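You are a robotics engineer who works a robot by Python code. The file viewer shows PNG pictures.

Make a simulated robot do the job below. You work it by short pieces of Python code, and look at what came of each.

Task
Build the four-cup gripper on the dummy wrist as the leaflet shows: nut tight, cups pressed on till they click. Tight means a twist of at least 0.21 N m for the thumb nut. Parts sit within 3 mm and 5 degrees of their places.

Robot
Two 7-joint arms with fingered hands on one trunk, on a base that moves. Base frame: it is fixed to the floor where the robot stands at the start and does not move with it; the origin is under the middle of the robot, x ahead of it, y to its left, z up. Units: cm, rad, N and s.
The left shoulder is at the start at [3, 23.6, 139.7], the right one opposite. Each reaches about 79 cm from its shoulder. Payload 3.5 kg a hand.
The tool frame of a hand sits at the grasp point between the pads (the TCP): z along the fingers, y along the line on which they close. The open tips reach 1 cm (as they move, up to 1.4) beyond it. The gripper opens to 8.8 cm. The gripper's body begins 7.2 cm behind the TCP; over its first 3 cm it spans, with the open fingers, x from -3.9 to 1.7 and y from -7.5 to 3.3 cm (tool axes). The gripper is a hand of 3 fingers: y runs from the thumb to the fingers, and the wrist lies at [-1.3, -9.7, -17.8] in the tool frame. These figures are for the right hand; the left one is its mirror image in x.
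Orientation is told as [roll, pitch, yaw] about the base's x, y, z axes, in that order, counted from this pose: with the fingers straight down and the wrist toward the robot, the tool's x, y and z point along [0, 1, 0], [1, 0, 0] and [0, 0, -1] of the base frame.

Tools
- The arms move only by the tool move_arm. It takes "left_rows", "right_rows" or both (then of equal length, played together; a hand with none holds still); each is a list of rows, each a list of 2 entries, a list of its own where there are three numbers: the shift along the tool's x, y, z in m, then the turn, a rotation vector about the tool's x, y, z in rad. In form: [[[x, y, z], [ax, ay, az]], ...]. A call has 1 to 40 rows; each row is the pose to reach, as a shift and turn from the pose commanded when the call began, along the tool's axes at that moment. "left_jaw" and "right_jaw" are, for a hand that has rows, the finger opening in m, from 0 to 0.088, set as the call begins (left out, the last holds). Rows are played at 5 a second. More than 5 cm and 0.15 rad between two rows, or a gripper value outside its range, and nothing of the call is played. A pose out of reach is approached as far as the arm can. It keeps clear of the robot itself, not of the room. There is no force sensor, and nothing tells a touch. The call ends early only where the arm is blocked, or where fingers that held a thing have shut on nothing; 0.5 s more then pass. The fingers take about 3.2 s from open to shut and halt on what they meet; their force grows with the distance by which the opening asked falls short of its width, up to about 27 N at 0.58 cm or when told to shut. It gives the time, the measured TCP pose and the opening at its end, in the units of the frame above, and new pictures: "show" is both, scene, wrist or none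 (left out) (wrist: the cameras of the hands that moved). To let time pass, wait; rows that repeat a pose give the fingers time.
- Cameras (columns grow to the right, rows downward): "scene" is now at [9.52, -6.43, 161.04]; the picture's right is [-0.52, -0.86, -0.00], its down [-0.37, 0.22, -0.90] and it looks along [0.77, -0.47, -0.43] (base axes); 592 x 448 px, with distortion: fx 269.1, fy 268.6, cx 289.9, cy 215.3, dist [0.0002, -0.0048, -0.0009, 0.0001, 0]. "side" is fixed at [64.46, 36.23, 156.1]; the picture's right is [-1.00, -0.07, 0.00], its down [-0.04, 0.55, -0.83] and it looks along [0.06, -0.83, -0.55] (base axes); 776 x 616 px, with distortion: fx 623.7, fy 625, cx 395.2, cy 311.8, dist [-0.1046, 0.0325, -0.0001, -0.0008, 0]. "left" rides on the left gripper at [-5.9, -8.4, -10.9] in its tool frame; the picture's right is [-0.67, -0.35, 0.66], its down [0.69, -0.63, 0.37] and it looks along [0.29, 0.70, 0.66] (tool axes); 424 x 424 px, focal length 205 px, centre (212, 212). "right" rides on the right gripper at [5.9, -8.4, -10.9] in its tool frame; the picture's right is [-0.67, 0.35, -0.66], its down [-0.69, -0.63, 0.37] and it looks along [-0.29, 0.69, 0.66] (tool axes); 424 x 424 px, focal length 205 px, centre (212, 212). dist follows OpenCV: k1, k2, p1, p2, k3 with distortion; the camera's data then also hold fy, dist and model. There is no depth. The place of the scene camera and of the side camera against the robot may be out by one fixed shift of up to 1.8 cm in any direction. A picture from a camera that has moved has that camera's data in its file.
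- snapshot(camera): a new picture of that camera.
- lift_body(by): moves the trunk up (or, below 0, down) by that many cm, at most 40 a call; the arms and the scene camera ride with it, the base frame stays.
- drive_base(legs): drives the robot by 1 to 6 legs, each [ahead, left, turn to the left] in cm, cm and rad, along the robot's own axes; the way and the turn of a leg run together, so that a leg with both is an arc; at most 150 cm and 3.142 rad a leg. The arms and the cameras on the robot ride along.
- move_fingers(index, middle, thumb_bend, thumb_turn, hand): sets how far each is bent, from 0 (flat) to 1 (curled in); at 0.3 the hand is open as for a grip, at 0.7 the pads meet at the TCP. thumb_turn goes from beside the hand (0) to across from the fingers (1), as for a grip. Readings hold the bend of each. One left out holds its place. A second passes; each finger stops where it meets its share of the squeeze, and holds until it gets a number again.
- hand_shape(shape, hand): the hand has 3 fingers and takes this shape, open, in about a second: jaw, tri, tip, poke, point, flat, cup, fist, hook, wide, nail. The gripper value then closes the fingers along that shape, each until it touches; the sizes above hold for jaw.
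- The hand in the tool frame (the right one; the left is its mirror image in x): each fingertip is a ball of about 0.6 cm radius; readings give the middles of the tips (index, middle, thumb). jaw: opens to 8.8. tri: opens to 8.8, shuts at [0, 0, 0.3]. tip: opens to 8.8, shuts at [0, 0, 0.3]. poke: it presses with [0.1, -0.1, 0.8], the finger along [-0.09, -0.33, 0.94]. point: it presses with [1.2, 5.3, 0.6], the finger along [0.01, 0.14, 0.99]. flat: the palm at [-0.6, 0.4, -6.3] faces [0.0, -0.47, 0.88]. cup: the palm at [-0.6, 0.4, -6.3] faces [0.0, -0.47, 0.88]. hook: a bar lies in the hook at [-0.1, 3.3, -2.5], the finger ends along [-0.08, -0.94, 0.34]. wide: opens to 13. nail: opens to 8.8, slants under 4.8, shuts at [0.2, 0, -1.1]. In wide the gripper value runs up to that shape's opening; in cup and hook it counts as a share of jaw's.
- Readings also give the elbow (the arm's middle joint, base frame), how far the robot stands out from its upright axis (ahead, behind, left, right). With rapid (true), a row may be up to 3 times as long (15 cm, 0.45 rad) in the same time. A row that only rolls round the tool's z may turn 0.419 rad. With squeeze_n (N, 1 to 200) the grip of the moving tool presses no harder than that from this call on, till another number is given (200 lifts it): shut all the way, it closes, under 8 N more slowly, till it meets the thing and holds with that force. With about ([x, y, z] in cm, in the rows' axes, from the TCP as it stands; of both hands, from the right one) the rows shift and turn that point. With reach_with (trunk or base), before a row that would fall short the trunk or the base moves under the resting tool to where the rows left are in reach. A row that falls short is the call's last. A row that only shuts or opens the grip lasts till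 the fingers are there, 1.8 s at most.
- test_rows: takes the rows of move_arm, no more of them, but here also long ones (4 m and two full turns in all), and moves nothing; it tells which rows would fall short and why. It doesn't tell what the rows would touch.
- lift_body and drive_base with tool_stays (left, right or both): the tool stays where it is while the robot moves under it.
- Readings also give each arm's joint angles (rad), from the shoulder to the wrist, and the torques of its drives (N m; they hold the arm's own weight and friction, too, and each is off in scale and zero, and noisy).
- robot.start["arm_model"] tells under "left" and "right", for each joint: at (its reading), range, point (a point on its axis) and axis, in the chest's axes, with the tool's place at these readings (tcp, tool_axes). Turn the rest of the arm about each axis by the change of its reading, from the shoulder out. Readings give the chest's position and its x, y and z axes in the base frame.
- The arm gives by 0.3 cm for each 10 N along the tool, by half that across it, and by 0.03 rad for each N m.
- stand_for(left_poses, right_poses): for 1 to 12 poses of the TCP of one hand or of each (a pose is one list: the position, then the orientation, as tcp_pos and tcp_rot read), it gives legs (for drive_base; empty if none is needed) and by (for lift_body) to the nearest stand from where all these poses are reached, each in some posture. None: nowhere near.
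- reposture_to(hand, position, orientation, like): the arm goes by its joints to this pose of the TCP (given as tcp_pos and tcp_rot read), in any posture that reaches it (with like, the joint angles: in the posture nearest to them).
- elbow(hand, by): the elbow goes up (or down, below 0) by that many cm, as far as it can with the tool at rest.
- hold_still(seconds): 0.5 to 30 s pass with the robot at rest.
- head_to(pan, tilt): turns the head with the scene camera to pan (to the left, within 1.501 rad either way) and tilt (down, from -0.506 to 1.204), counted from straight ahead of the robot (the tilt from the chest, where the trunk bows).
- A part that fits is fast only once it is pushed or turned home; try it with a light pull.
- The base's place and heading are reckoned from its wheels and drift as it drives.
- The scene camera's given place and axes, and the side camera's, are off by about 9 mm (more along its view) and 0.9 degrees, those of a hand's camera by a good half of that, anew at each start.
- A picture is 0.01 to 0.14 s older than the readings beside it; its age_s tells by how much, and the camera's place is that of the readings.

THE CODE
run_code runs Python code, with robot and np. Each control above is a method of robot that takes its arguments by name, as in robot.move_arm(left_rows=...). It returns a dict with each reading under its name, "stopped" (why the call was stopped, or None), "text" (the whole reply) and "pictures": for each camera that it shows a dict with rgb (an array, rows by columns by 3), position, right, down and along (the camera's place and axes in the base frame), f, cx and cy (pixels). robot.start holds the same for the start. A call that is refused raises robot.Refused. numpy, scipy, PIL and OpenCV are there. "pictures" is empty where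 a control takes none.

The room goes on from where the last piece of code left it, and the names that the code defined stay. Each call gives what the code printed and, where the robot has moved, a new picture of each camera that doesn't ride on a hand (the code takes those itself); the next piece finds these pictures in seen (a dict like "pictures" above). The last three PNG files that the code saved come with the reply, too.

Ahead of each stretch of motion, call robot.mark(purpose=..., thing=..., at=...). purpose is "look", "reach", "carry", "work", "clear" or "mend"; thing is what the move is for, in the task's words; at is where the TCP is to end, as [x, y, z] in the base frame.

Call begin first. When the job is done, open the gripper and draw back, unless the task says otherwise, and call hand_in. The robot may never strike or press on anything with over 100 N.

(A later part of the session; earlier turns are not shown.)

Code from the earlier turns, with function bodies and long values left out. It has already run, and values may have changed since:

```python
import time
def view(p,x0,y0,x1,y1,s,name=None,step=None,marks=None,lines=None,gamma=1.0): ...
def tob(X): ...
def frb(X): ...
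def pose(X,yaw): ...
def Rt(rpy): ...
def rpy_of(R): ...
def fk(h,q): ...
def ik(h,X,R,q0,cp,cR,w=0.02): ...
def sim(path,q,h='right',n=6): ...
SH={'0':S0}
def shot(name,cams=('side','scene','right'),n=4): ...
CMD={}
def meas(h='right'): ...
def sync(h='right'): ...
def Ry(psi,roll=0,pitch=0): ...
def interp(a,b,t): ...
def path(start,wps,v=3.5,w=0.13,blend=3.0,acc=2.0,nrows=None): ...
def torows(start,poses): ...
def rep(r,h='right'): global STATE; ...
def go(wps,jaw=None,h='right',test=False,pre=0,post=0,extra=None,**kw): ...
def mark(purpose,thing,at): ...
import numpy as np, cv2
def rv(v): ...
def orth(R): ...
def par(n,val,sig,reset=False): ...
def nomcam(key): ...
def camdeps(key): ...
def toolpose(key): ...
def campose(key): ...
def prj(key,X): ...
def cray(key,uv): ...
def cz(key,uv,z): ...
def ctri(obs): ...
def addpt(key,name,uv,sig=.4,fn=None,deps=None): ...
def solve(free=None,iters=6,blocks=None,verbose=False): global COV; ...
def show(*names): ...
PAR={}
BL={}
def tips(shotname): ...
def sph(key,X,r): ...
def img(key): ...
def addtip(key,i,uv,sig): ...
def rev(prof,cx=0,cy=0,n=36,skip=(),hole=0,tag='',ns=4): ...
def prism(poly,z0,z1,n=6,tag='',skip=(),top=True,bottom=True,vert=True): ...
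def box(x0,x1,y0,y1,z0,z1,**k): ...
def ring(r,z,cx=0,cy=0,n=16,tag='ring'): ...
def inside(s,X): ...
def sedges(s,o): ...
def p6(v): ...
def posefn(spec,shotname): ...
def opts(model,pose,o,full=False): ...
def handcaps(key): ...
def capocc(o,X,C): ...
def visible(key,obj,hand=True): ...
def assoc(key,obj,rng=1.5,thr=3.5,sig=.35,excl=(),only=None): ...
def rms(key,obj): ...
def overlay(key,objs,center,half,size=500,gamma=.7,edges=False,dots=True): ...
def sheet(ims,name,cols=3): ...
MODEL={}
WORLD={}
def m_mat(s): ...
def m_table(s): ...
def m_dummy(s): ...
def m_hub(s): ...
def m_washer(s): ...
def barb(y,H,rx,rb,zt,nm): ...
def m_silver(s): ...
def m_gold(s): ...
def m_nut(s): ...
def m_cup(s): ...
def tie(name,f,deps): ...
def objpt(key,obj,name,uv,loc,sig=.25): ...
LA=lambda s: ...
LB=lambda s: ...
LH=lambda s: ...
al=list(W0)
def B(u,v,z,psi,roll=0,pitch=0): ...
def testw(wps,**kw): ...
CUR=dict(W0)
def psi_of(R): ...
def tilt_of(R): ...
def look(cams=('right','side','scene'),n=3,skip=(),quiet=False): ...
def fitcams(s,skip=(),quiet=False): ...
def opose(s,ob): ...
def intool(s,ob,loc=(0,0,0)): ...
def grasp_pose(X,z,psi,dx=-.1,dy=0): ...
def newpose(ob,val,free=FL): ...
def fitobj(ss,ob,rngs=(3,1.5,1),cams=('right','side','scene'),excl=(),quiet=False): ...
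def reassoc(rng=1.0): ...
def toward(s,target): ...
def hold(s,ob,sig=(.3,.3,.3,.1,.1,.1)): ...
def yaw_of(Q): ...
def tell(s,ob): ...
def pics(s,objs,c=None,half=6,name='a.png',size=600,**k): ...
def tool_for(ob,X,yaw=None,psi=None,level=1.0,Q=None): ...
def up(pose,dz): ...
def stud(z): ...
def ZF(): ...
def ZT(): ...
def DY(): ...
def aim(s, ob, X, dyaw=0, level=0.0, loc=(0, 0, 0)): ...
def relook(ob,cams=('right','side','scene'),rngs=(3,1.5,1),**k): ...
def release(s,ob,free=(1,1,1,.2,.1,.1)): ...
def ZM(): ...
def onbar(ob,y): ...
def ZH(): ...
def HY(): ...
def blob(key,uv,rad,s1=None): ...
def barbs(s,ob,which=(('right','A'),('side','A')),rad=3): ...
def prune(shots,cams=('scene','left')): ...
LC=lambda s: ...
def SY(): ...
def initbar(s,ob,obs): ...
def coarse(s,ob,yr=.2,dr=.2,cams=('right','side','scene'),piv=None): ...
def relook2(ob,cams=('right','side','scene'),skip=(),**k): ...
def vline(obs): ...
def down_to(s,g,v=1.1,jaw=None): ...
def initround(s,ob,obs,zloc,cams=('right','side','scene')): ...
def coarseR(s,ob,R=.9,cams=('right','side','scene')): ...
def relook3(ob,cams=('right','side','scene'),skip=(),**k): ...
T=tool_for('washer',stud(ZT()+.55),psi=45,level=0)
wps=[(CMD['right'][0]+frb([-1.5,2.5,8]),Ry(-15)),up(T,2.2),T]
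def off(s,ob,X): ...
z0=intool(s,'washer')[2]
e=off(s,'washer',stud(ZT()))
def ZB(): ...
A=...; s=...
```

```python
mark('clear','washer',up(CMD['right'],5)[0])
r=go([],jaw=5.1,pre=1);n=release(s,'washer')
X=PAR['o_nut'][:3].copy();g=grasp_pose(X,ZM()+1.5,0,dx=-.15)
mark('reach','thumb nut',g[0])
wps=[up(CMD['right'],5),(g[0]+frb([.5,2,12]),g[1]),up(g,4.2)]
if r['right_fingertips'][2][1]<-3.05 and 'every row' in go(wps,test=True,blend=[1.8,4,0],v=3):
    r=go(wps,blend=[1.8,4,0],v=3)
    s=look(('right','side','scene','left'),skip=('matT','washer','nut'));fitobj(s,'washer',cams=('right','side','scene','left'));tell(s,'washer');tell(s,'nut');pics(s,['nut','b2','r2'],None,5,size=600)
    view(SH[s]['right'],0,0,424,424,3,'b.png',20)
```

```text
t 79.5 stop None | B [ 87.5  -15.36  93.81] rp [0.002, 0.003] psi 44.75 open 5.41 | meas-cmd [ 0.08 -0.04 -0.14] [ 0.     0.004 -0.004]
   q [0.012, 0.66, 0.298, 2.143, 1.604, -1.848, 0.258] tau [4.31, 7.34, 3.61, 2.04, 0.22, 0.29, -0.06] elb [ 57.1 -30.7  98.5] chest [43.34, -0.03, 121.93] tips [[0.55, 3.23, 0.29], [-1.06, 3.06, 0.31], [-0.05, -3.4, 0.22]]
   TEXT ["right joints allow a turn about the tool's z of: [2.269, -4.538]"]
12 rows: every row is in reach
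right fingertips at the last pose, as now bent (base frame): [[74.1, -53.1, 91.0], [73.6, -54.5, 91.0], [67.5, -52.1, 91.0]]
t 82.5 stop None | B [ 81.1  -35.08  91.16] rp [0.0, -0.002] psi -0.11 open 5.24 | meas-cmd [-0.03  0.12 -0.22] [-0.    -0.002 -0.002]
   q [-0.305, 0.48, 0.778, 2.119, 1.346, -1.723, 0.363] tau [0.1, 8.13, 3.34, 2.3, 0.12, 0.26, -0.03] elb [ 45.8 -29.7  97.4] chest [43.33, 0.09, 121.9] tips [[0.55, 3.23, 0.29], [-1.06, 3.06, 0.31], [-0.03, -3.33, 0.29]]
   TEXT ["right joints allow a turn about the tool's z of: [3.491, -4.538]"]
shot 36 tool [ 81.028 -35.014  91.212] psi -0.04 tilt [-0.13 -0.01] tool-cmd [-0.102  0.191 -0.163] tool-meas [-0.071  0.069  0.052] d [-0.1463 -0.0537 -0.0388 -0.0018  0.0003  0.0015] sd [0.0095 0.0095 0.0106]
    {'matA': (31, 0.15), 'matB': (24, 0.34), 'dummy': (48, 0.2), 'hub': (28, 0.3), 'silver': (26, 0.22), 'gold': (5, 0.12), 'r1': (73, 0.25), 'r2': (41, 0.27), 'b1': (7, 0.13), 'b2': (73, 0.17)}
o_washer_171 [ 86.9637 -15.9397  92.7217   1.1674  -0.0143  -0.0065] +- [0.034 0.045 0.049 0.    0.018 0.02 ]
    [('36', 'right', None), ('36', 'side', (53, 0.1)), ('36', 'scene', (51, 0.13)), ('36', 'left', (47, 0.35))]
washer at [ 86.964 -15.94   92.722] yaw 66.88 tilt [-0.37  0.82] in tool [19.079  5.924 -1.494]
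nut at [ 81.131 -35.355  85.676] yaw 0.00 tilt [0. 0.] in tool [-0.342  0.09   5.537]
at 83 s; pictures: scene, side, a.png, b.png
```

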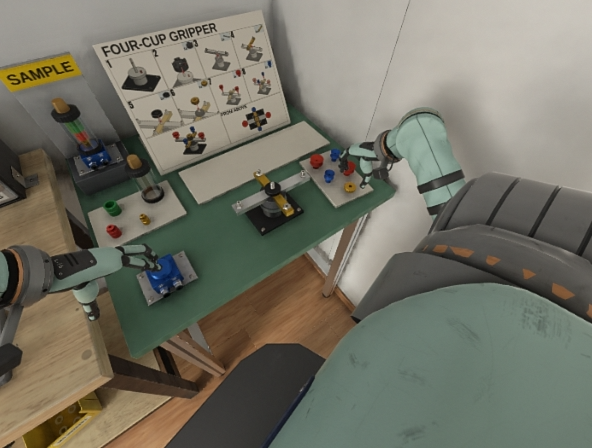

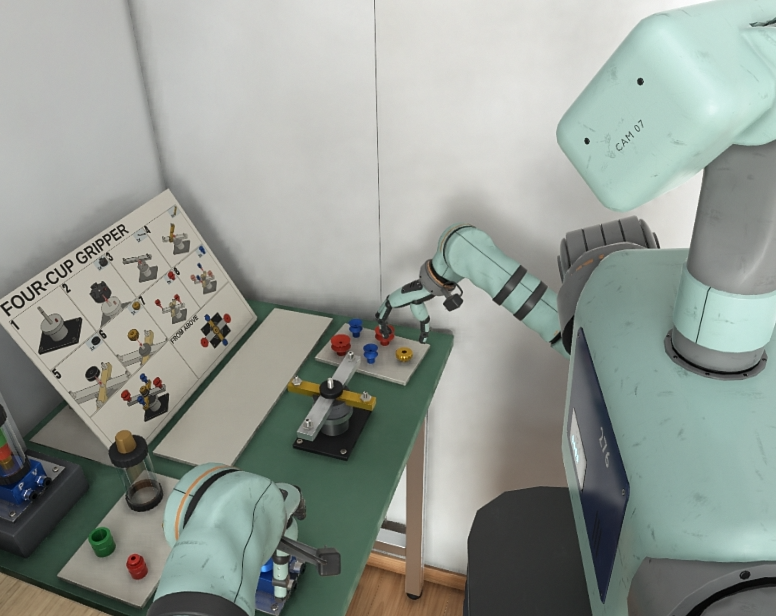

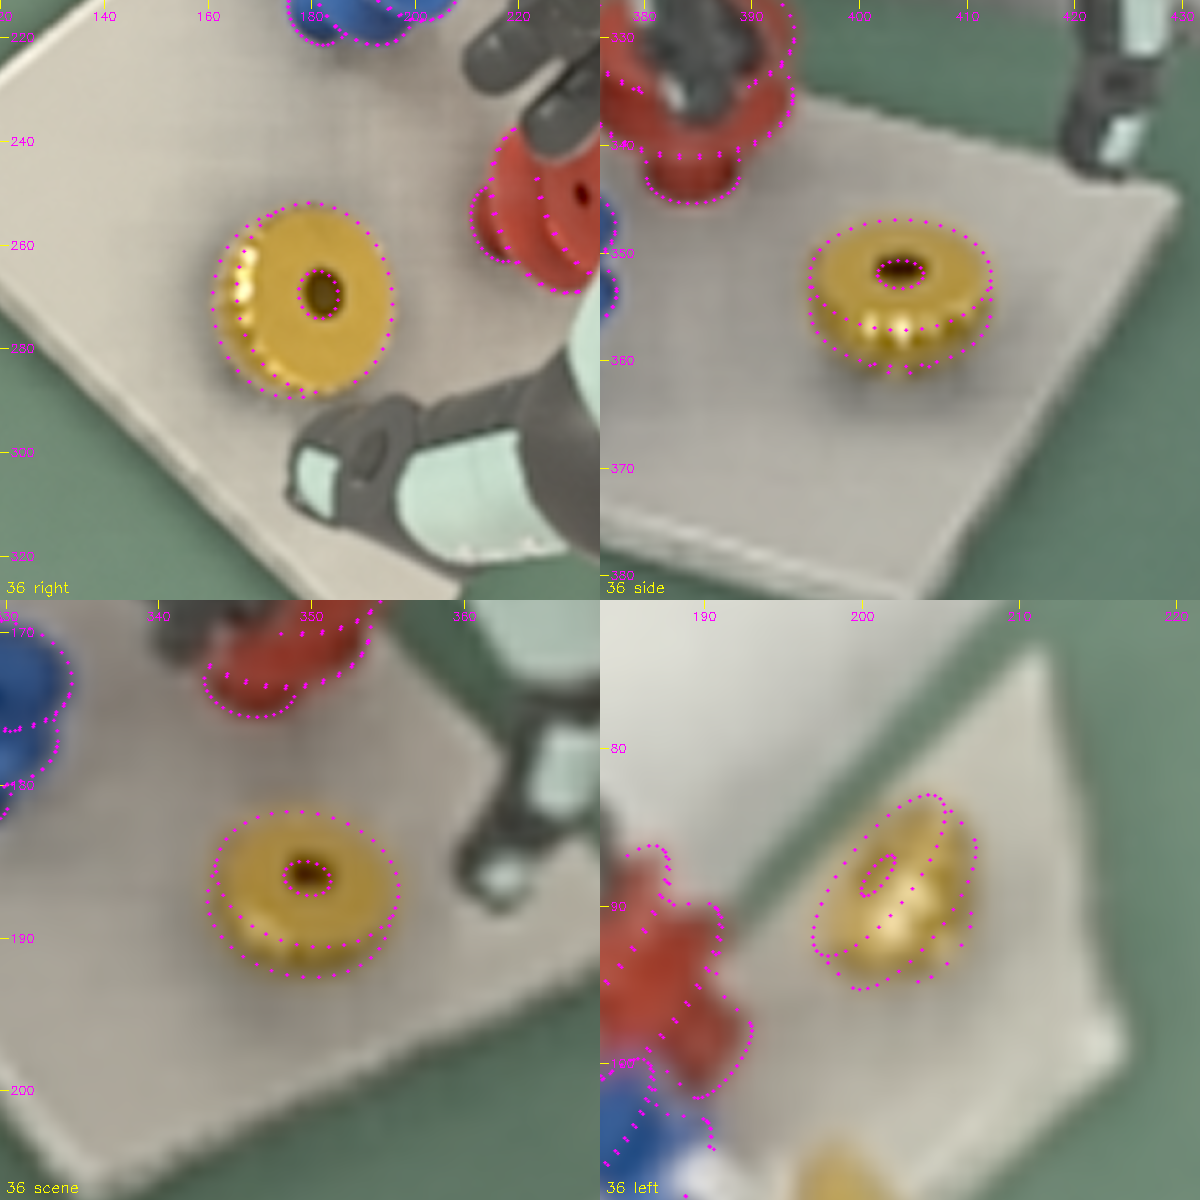

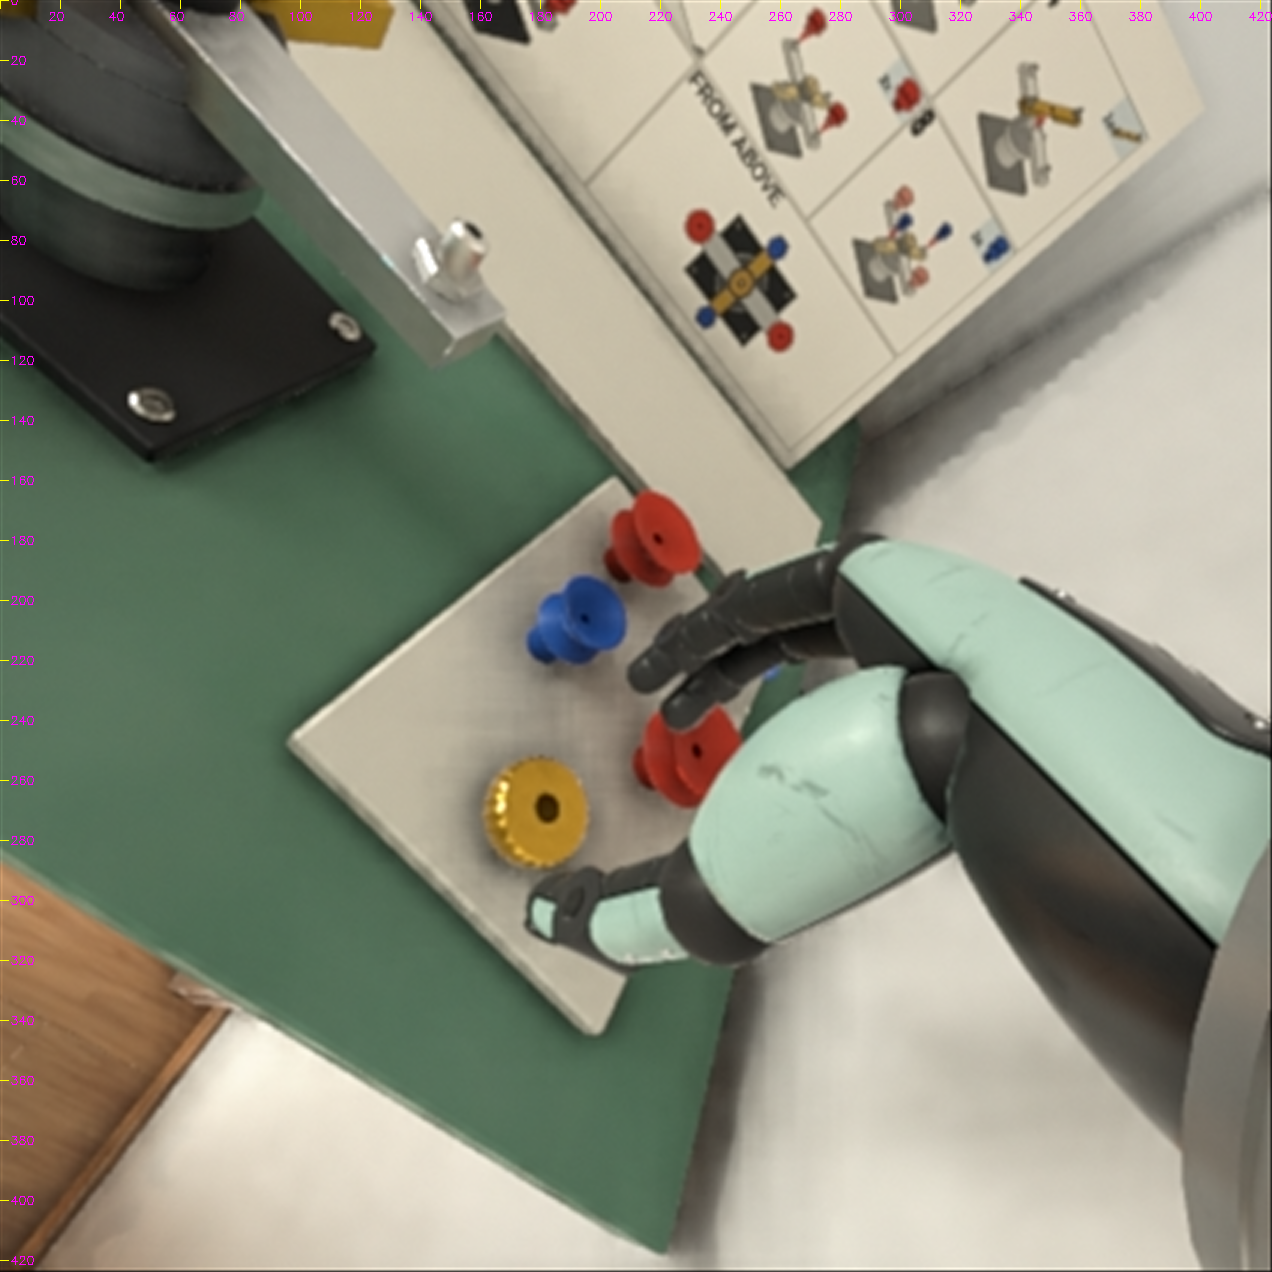

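```python
def m_nut(s): return [rev([(s[3],0),(s[3],s[1])],tag='xcol',n=12,ns=1),rev([(s[0],s[1]),(s[0],s[2]-s[5]),(s[0]-s[5],s[2])],tag='body',ns=2,skip=('s1',)),ring(s[4],s[2],tag='hole')]
MODEL['nut']=m_nut;par('s_nut',[1.43,.65,1.6,.7,.34,.12],[.1,.2,.2,1e-6,.1,.03],True)
prune(('23','24','25','28','29','30','31','33','34'),('right','side','scene','left'));prune(('22','27','35'));prune(('5','11','18','20'),('right','side'))
for k in [k for k in BL if k[1]=='e' and k[2]=='nut']: assoc(k[0],'nut',1.2,sig=.6 if k[0][1]=='left' else .35)
for c_ in('right','side','scene'): assoc((s,c_),'nut',1.5)
objpt((s,'right'),'r1','h',blob((s,'right'),(219.3,179.7),2,1)[0],LH);objpt((s,'right'),'b2','h',blob((s,'right'),(195,206.3),2,1)[0],LH);objpt((s,'right'),'r2','h',blob((s,'right'),(232.3,250),2,1.2)[0],LH);barbs(s,'silver',(('right','B'),))
barbs('26','gold',(('side','A'),('right','A')));barbs(s,'gold',(('side','A'),('side','B')))
t=time.time();solve(iters=3);reassoc();solve(iters=3);print(time.time()-t)
show('m_right','o_dummy','s_dummy','s_nut','o_nut','s_red','s_blue','o_r1','o_r2','o_b1','o_b2','s_washer',CUR['washer'][1],CUR['gold'][1],CUR['silver'][1]);tell(s,'nut')
pics(s,['nut'],None,2.5,size=500);sheet([overlay((s,'right'),['r1','b2'],[89,-33,87.5],4.5,800),overlay((s,'right'),['silver'],[86.8,-24.1,93.4],1.7,800)],'b.png',2)
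```

```text
barb right B [157.8  76.8] [0.85 0.34] -33.9
barb side A [365.2 391. ] [ 0.  -0.4] -5.5
barb right A [107.8 155.4] [-0.29 -0.36] -2.6
barb side A [365.4 391. ] [ 0.2 -0.4] -9.2
barb side B [295.8 375. ] [-0.22 -0.51] -12.1
53.27939748764038
m_right [ 0.3755  0.3622 -0.0649  0.005   0.002  -0.0003] +- [0.022 0.023 0.04  0.001 0.001 0.001]
o_dummy [ 86.9927 -15.9173  85.0562  -0.0046   0.       0.    ] +- [0.02  0.02  0.043 0.001 0.    0.   ]
s_dummy [ 4.4707  5.9475  0.5685  2.3     3.6732  3.1737  4.7112  0.28    8.7     0.4004 10.0865  0.2323  1.8929  0.6849] +- [0.006 0.008 0.013 0.    0.012 0.004 0.012 0.    0.    0.004 0.016 0.015 0.011 0.064]
s_nut [1.5056 0.7267 1.6042 0.7    0.3954 0.1284] +- [0.006 0.021 0.019 0.    0.012 0.008]
o_nut [ 81.1581 -35.3942  85.6847   0.       0.       0.    ] +- [0.029 0.032 0.042 0.    0.    0.   ]
s_red [0.8134 0.9437 1.7484 1.6356 1.6928 1.1414 2.3613 1.7833 3.0029 2.4333] +- [0.009 0.045 0.007 0.016 0.03  0.055 0.051 0.005 0.011 0.025]
s_blue [0.6683 0.864  1.2561 1.6427 1.6482 0.7619 2.3566 1.2679 3.0174 2.4336] +- [0.007 0.035 0.008 0.022 0.035 0.038 0.045 0.004 0.011 0.026]
o_r1 [ 92.644  -33.6978  85.6857   0.       0.       0.    ] +- [0.027 0.027 0.042 0.    0.    0.   ]
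o_r2 [ 85.9777 -38.9705  85.6858   0.       0.       0.    ] +- [0.03  0.032 0.042 0.    0.    0.   ]
o_b1 [ 91.9469 -39.661   85.6824   0.       0.       0.    ] +- [0.031 0.032 0.042 0.    0.    0.   ]
o_b2 [ 86.6672 -33.0113  85.6896   0.       0.       0.    ] +- [0.026 0.026 0.042 0.    0.    0.   ]
s_washer [1.7741 0.8611 0.4137] +- [0.004 0.007 0.005]
o_washer_171 [ 86.9652 -15.955   92.7242   1.1674  -0.0135  -0.006 ] +- [0.04  0.052 0.065 0.    0.018 0.02 ]
o_gold_141 [ 87.0199 -15.9286  91.5663   1.5376   0.0137   0.0015] +- [0.021 0.022 0.041 0.002 0.006 0.002]
o_silver_113 [ 87.0052 -15.9609  91.5529  -0.0227  -0.0011  -0.0079] +- [0.021 0.021 0.041 0.001 0.001 0.003]
nut at [ 81.158 -35.394  85.685] yaw 0.00 tilt [0. 0.] in tool [-0.386  0.114  5.529]
at 83 s; pictures: a.png, b.png
```

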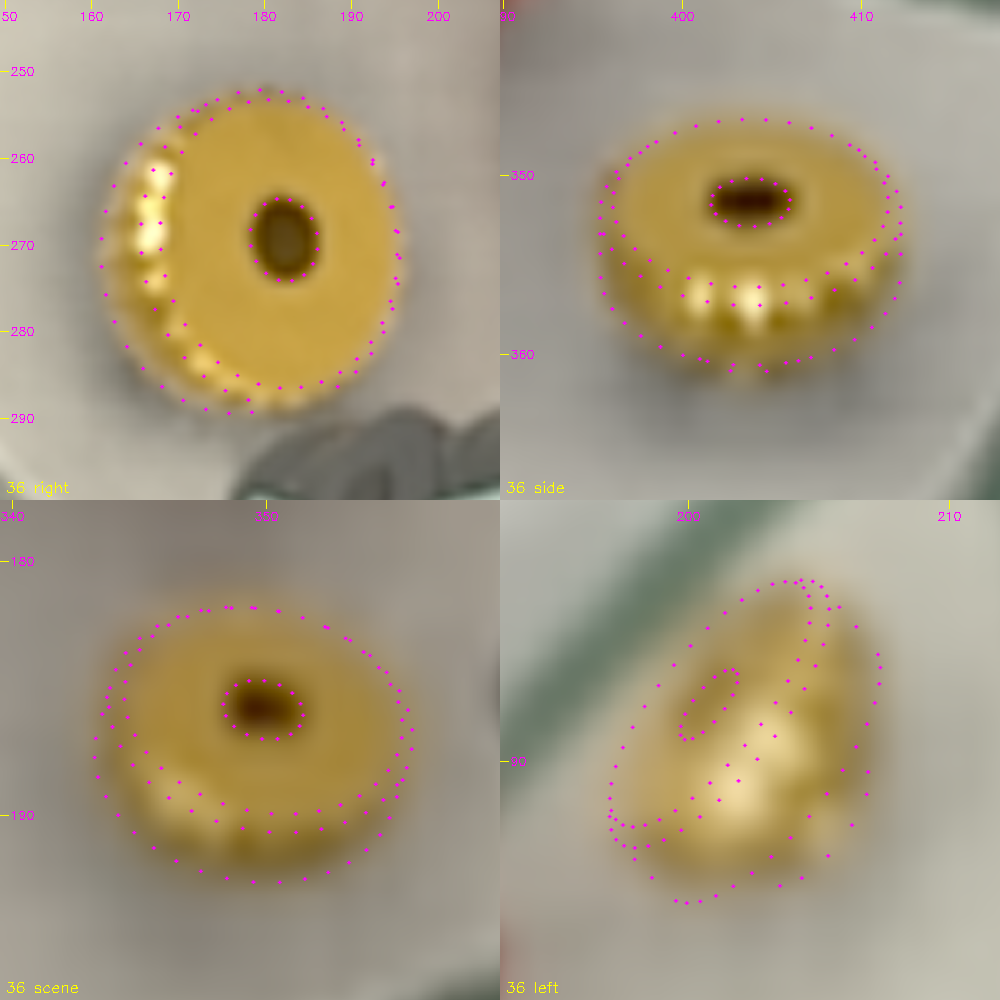

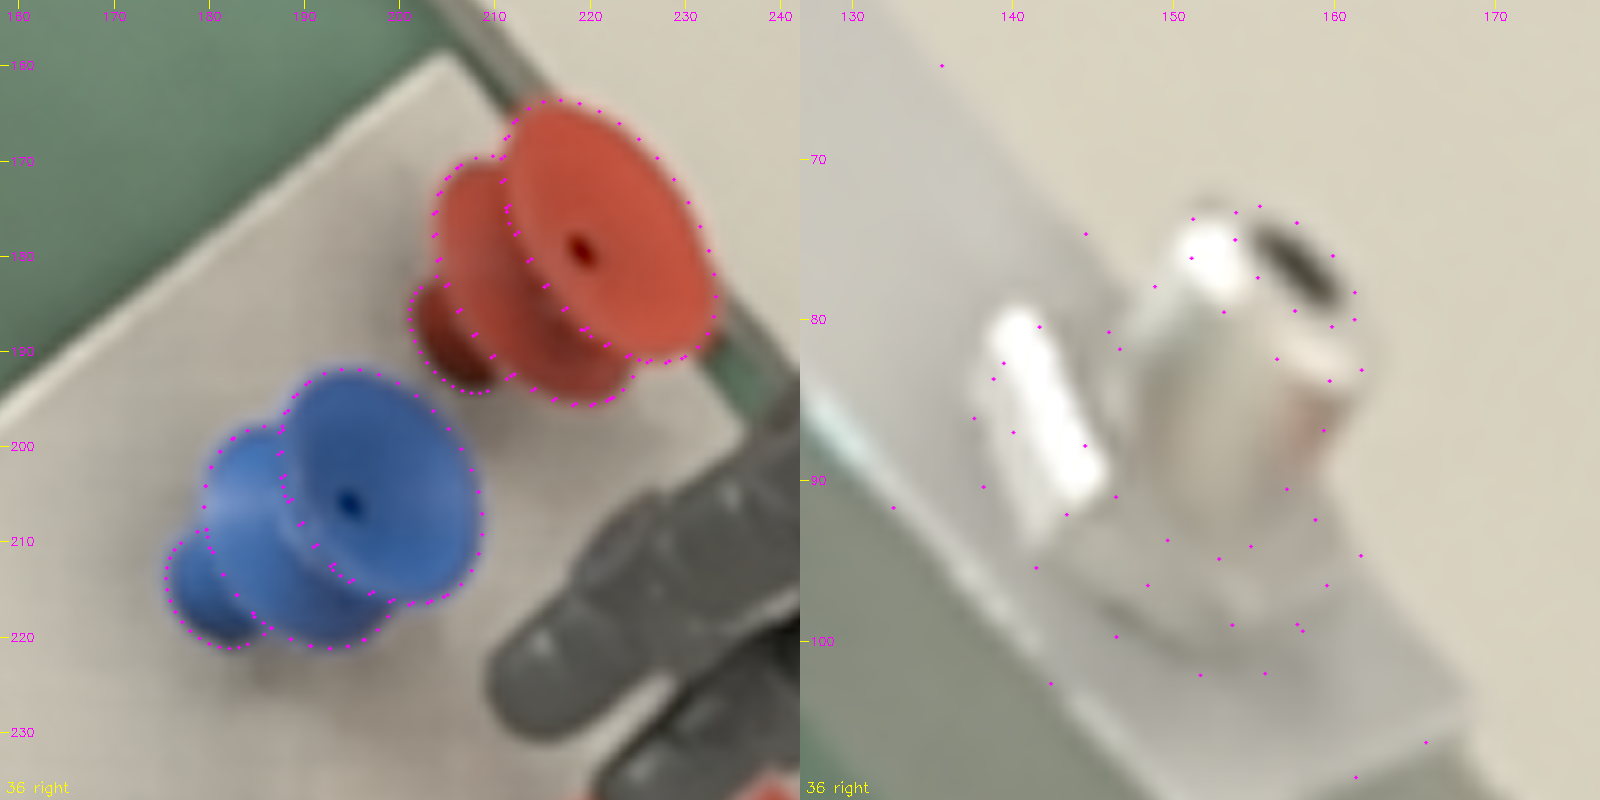

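```python
X=PAR['o_nut'][:3].copy();g=grasp_pose(X,ZM()+1.62,0,dx=-.15,dy=0)
r=down_to(s,g,v=.9,jaw=3.5)
s=look(skip=('matT',));tell(s,'nut');q_=rms((s,'right'),'nut');it=intool(s,'nut')
if q_ and q_[0]>30 and q_[1]<.45 and abs(it[0]+.15)<.17 and abs(it[1])<.17:
    r=go([],jaw=0,pre=1,extra=dict(squeeze_n=11))
    s=relook3('nut',skip=('nut',),R=.5)
pics(s,['nut'],None,4)
```

```text
t 84.4 stop None | B [ 81.24 -35.35  87.08] rp [0.0, -0.002] psi -0.11 open 3.52 | meas-cmd [-0.01  0.09 -0.2 ] [-0.    -0.002 -0.002]
   q [-0.288, 0.393, 0.757, 2.039, 1.246, -1.623, 0.213] tau [-0.47, 6.95, 3.0, 3.09, 0.14, 0.36, -0.1] elb [ 45.8 -27.2  95.9] chest [43.35, 0.09, 121.89] tips [[0.43, 2.3, 0.31], [-0.81, 2.42, 0.29], [-0.02, -2.36, 0.19]]
   TEXT ["right joints allow a turn about the tool's z of: [3.491, -4.363]"]
shot 37 tool [ 81.132 -35.374  87.21 ] psi -0.11 tilt [-0.19 -0.08] tool-cmd [-0.126  0.065 -0.074] tool-meas [-0.112 -0.027  0.13 ] d [ 0.1585  0.0261  0.0349 -0.0003 -0.0028 -0.0004] sd [0.0084 0.0056 0.0092]
    {'matA': (32, 0.15), 'matB': (26, 0.19), 'dummy': (31, 0.24), 'silver': (14, 0.28), 'nut': (70, 0.23), 'r1': (57, 0.21), 'r2': (14, 0.16), 'b2': (69, 0.18)}
nut at [ 81.158 -35.394  85.685] yaw 0.00 tilt [0. 0.] in tool [-0.022  0.021  1.526]
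t 85.9 stop None | B [ 81.27 -35.35  87.11] rp [0.0, -0.002] psi -0.11 open 2.31 | meas-cmd [ 0.01  0.09 -0.17] [-0.    -0.002 -0.002]
   q [-0.286, 0.393, 0.757, 2.039, 1.246, -1.623, 0.213] tau [-0.13, 7.27, 3.32, 2.86, 0.12, 0.34, -0.11] elb [ 45.8 -27.2  95.9] chest [43.35, 0.1, 121.89] tips [[0.51, 1.85, 0.27], [-1.03, 1.7, 0.32], [-0.06, -1.78, 0.12]]
   TEXT ["right joints allow a turn about the tool's z of: [3.491, -4.363]"]
shot 38 tool [ 81.098 -35.329  87.196] psi -0.15 tilt [-0.18 -0.07] tool-cmd [-0.16   0.109 -0.089] tool-meas [-0.167  0.023  0.086] d [ 0.1037  0.0788 -0.0003 -0.0003 -0.0026 -0.0009] sd [0.0098 0.0076 0.0105]
    {'matA': (32, 0.16), 'matB': (27, 0.17), 'dummy': (31, 0.29), 'silver': (13, 0.38), 'r1': (59, 0.27), 'r2': (6, 0.34), 'b2': (70, 0.15)}
h_nut_179 [ 0.1194 -0.0204 -1.4517  0.0026 -0.0063 -0.0203] +- [0.037 0.029 0.037 0.    0.011 0.014]
    [('38', 'right', (55, 0.19)), ('38', 'side', (42, 0.18)), ('38', 'scene', (33, 0.16))]
nut at [ 81.222 -35.348  85.745] yaw 0.00 tilt [-1.34  0.3 ] in tool [-0.02   0.119  1.452]
at 86 s; pictures: scene, side, a.png
```

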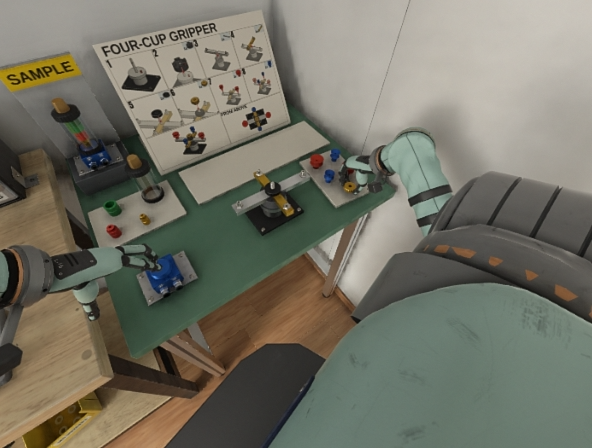

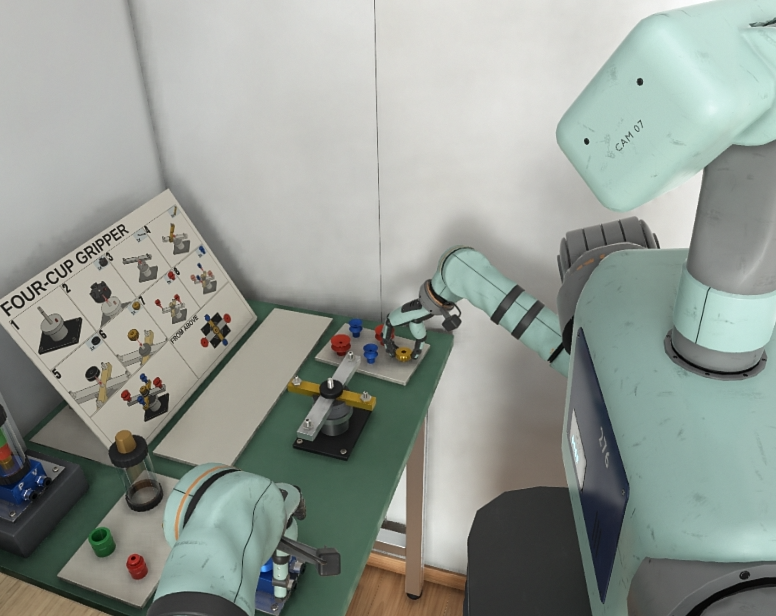

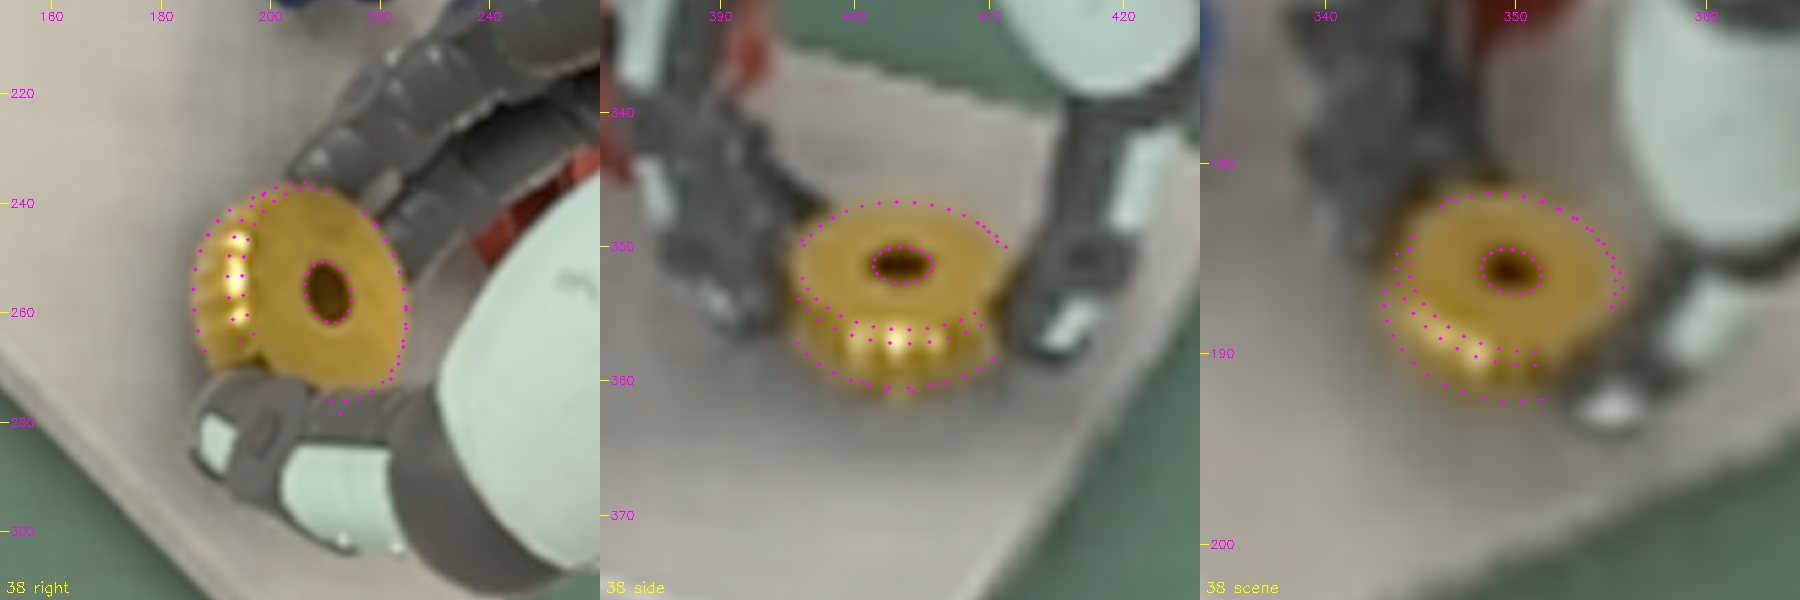

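```python
T=tool_for('nut',stud(ZT()+.45),psi=120,level=0)
mark('carry','thumb nut',up(T,-.5)[0])
wps=[(CMD['right'][0]+frb([0,.5,10.5]),Ry(0)),B(85,-25,99,40),up(T,1.8),T]
if 'every row' in go(wps,test=True,blend=[4,3,1.5,0],acc=3,v=3):
    r=go(wps,blend=[4,3,1.5,0],acc=3,v=3)
    s=relook3('nut',('right','side','scene','left'),R=.5);print(stud(ZT()));pics(s,['nut','dummy','washer'],stud(95.5),4,size=600)
```

```text
22 rows: every row is in reach
right fingertips at the last pose, as now bent (base frame): [[80.0, -34.0, 96.6], [81.5, -33.6, 96.6], [81.5, -37.3, 96.7]]
t 90.6 stop None | B [ 87.19 -15.91  97.06] rp [0.0, 0.002] psi 119.86 open 2.35 | meas-cmd [0.16 0.12 0.02] [-0.002 -0.001 -0.002]
   q [0.361, 1.026, -0.04, 1.714, 2.602, -2.323, -0.555] tau [7.21, 10.18, 5.51, 1.54, 0.41, 0.33, -0.06] elb [ 66.9 -34.2 107.8] chest [43.57, -0.02, 121.94] tips [[0.51, 1.85, 0.27], [-0.94, 1.68, 0.29], [-0.06, -1.78, 0.12]]
   TEXT ["right joints allow a turn about the tool's z of: [2.618, -3.142]"]
shot 39 tool [ 87.141 -16.02   97.063] psi 120.03 tilt [ 0.01 -0.08] tool-cmd [0.106 0.011 0.018] tool-meas [-0.053 -0.112  0.003] d [-0.1866  0.0516  0.2178  0.0029  0.0019  0.0016] sd [0.0095 0.0083 0.0144]
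    {'matA': (21, 0.09), 'matC': (26, 0.23), 'dummy': (41, 0.21), 'hub': (30, 0.46), 'washer': (25, 0.67), 'silver': (13, 0.88), 'gold': (30, 0.26)}
h_nut_183 [ 0.1168 -0.0712 -1.4856  0.0026 -0.0349 -0.0178] +- [0.035 0.022 0.026 0.    0.011 0.016]
    [('39', 'right', (54, 0.21)), ('39', 'side', (6, 0.64)), ('39', 'scene', (23, 0.24)), ('39', 'left', (10, 0.35))]
nut at [ 87.144 -15.882  95.577] yaw 120.20 tilt [-1.21 -1.96] in tool [-0.071  0.117  1.486]
[ 86.9927 -15.9173  95.1428]
at 91 s; pictures: scene, side, a.png
```

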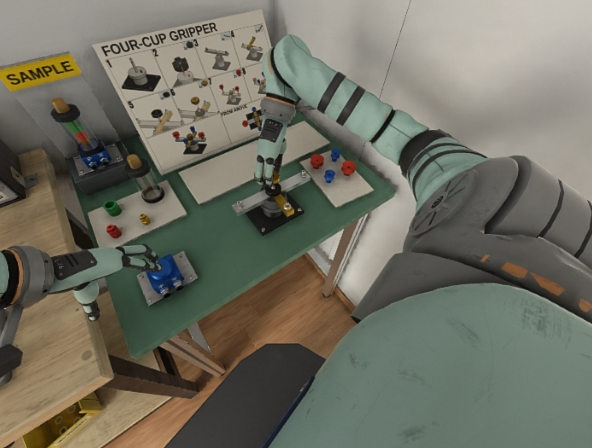

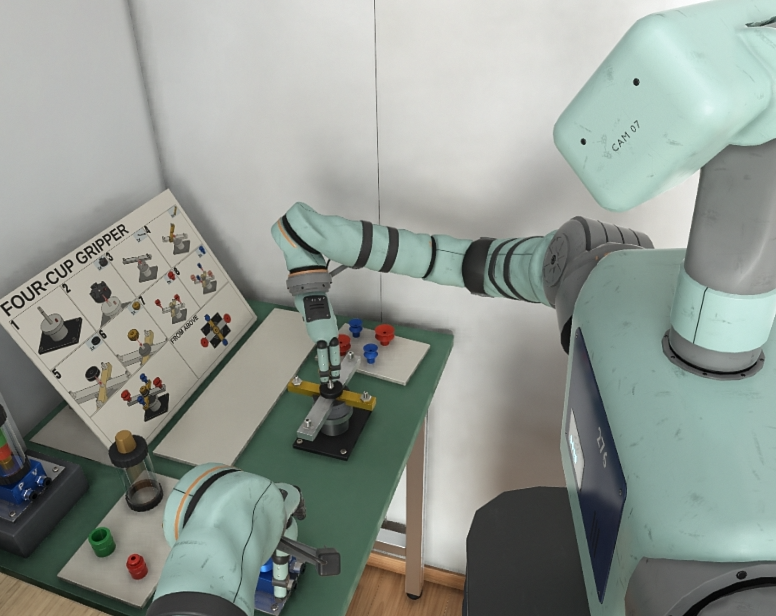

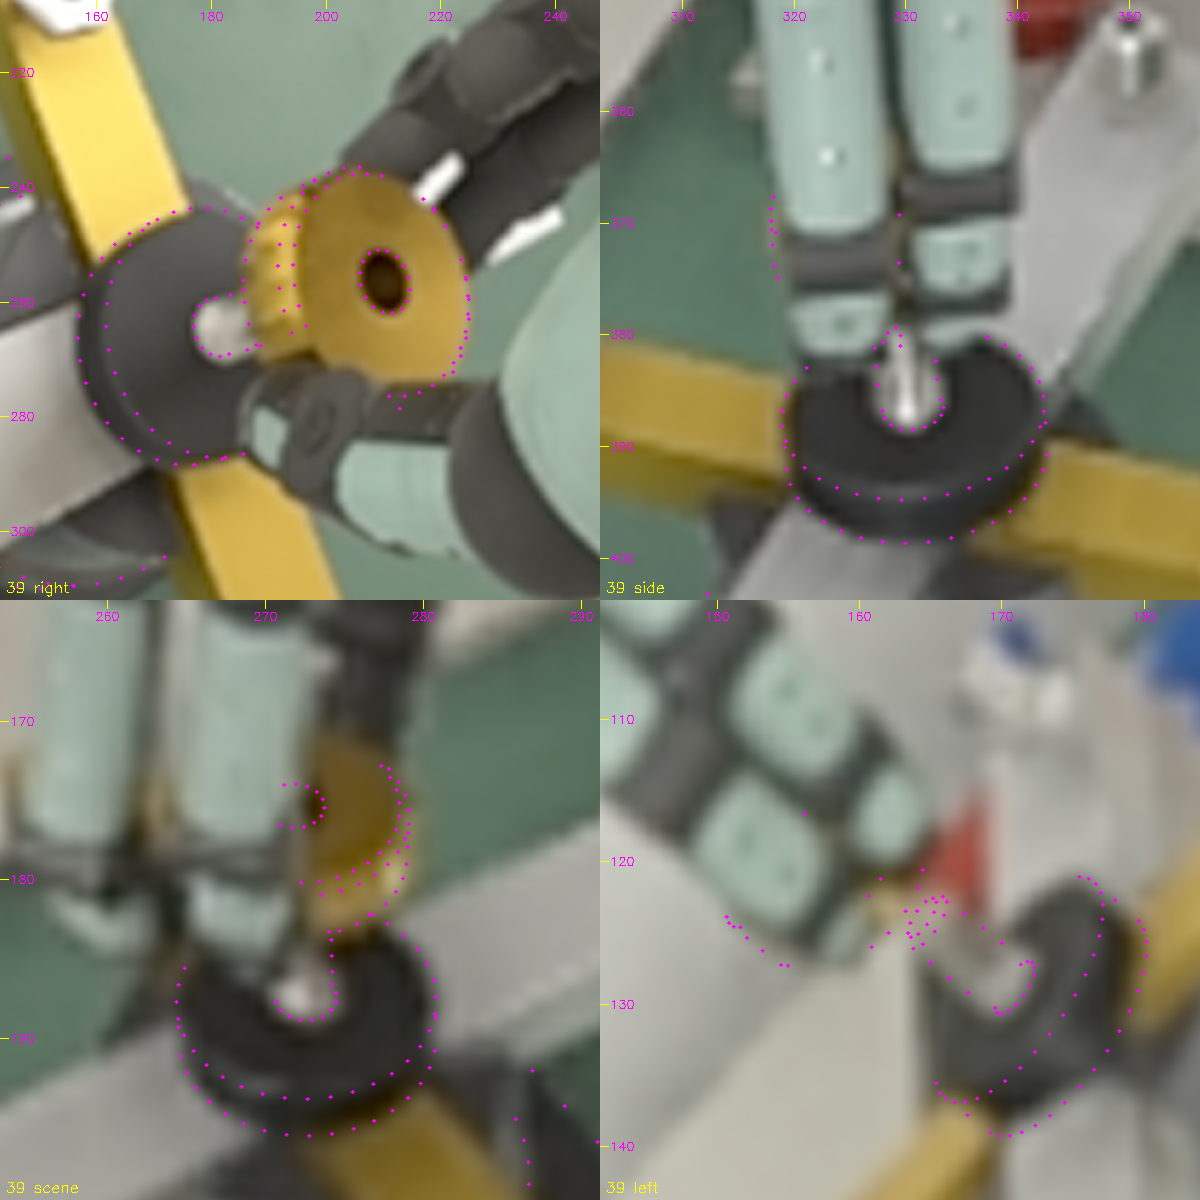

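```python
def restack(ss,obs=('hub','silver','gold','washer')):
    ns=[]
    for ob in obs:
        v=PAR[CUR[ob][1]].copy();v[4:]=0;n=newpose(ob,v,[.06,.06,.03,1e-6 if ob=='washer' else .03,.002,.002]);ns.append(n)
        for s_ in ss: WORLD[s_][ob]=CUR[ob]
    for rng in(2.5,1.5,1):
        for s_ in ss:
            for c_ in('right','side','scene','left'):
                if c_ not in SH[s_]: continue
                for ob in WORLD[s_]:
                    if isinstance(WORLD[s_][ob][1],tuple) or ob=='matT' or (c_=='side' and ob not in obs): continue
                    assoc((s_,c_),ob,rng if c_=='right' else min(rng,1.5),sig=.6 if c_=='left' else .35)
        solve(free=ns+['d_%s_%s'%(s_,c_) for s_ in ss for c_ in('right','scene','left')],blocks=lambda k:k[0][0] in ss and not(k[2] in WORLD[k[0][0]] and isinstance(WORLD[k[0][0]][k[2]][1],tuple)),iters=3)
    show(*ns)
restack(['36','39'])
print({ob:rms((s,'right'),ob) for ob in al if rms((s,'right'),ob)},toolpose((s,'right'))[0])
for c_ in('side','left'): BL.pop(((s,c_),'e','nut'),None)
fitobj(s,'nut',(1.5,1),('right','scene'));tell(s,'nut');tell('38','nut')
sheet([overlay((s,'right'),al,stud(92),14,1000)],'a.png',1)
```

```text
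o_hub_184 [ 87.0158 -15.9476  89.7286  -1.5877  -0.0003   0.0011] +- [0.009 0.011 0.01  0.005 0.002 0.002]
o_silver_185 [ 87.0321 -15.9455  91.5269  -0.0203   0.0006  -0.0013] +- [0.008 0.009 0.01  0.001 0.001 0.002]
o_gold_186 [ 87.0549 -15.9457  91.5549   1.5391   0.0003  -0.    ] +- [0.011 0.007 0.007 0.001 0.002 0.001]
o_washer_187 [ 86.9752 -15.9804  92.6816   1.1674  -0.      -0.0003] +- [0.008 0.008 0.009 0.    0.002 0.002]
{'matA': (21, 0.08), 'matC': (24, 0.16), 'dummy': (41, 0.22), 'hub': (42, 0.29), 'washer': (43, 0.18), 'silver': (24, 0.17), 'gold': (37, 0.14), 'nut': (54, 0.21)} [ 87.1015 -16.0016  97.0685]
h_nut_183 [ 0.0807 -0.0762 -1.4808  0.0026 -0.0382 -0.003 ] +- [0.042 0.027 0.035 0.    0.012 0.018]
    [('39', 'right', (51, 0.15)), ('39', 'scene', (22, 0.18))]
nut at [ 87.13  -15.894  95.588] yaw 120.12 tilt [-1.91 -1.24] in tool [-0.076  0.081  1.481]
nut at [ 81.222 -35.348  85.745] yaw 0.00 tilt [-1.34  0.3 ] in tool [-0.02   0.119  1.452]
at 91 s; pictures: a.png
```

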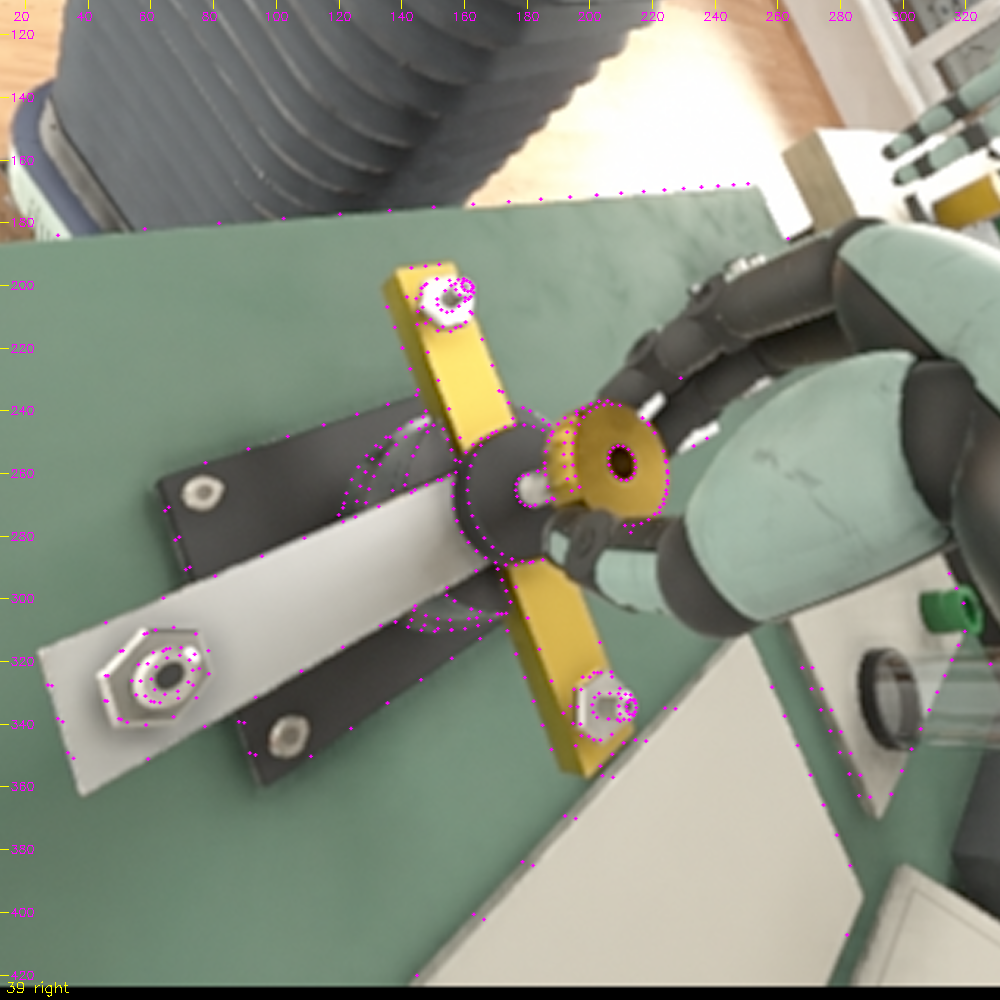

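```python
def nutlook(cams=('right','side','scene')):
    s=look(cams,skip=('matT',));hold(s,'nut',(.15,.15,.15,1e-6,.03,.03));coarseR(s,'nut',R=.37,cams=('right','scene'));fitobj(s,'nut',(2.5,1.5,1),cams);tell(s,'nut')
    print('   off stud top',off(s,'nut',stud(ZT())).round(3),'gap to washer %.3f'%(opose(s,'nut')[0][2]-PAR[CUR['washer'][1]][2]-PAR['s_washer'][1]));return s
A=aim(s,'nut',stud(ZT()+.15)+[.02,0,0],level=.5)
r=go([A,up(A,-.4)],v=.18,blend=0)
s=nutlook();pics(s,['nut','dummy','washer'],stud(95.5),4,size=600)
```

```text
t 91.9 stop None | B [ 86.86 -15.81  96.21] rp [0.013, 0.006] psi 119.75 open 2.35 | meas-cmd [-0.08  0.23 -0.14] [-0.003 -0.008 -0.004]
   q [0.356, 1.018, -0.051, 1.709, 2.588, -2.321, -0.557] tau [7.15, 9.58, 5.47, 1.32, 0.31, 0.13, -0.04] elb [ 67.  -33.8 107.5] chest [43.57, -0.01, 121.94] tips [[0.51, 1.85, 0.27], [-0.94, 1.68, 0.29], [-0.06, -1.78, 0.12]]
   TEXT ["right joints allow a turn about the tool's z of: [2.618, -3.142]"]
shot 40 tool [ 86.939 -16.022  96.319] psi 119.81 tilt [0.48 0.59] tool-cmd [-0.003  0.016 -0.034] tool-meas [ 0.076 -0.211  0.109] d [-0.1122  0.031   0.0372  0.0016 -0.0009 -0.0005] sd [0.0054 0.0067 0.0117]
    {'matA': (20, 0.11), 'matC': (28, 0.15), 'dummy': (42, 0.26), 'hub': (42, 0.37), 'washer': (37, 0.22), 'silver': (33, 0.19), 'gold': (36, 0.21)}
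h_nut_190 [ 0.0431 -0.0069 -1.3851  0.0026 -0.036  -0.0185] +- [0.03  0.022 0.028 0.    0.01  0.012]
    [('40', 'right', (58, 0.23)), ('40', 'side', (3, 0.14)), ('40', 'scene', (23, 0.17))]
nut at [ 86.912 -15.996  94.933] yaw 119.96 tilt [-0.78 -1.36] in tool [-0.007  0.043  1.385]
   off stud top [-0.081 -0.079 -0.21 ] gap to washer 1.391
at 92 s; pictures: scene, side, a.png
```

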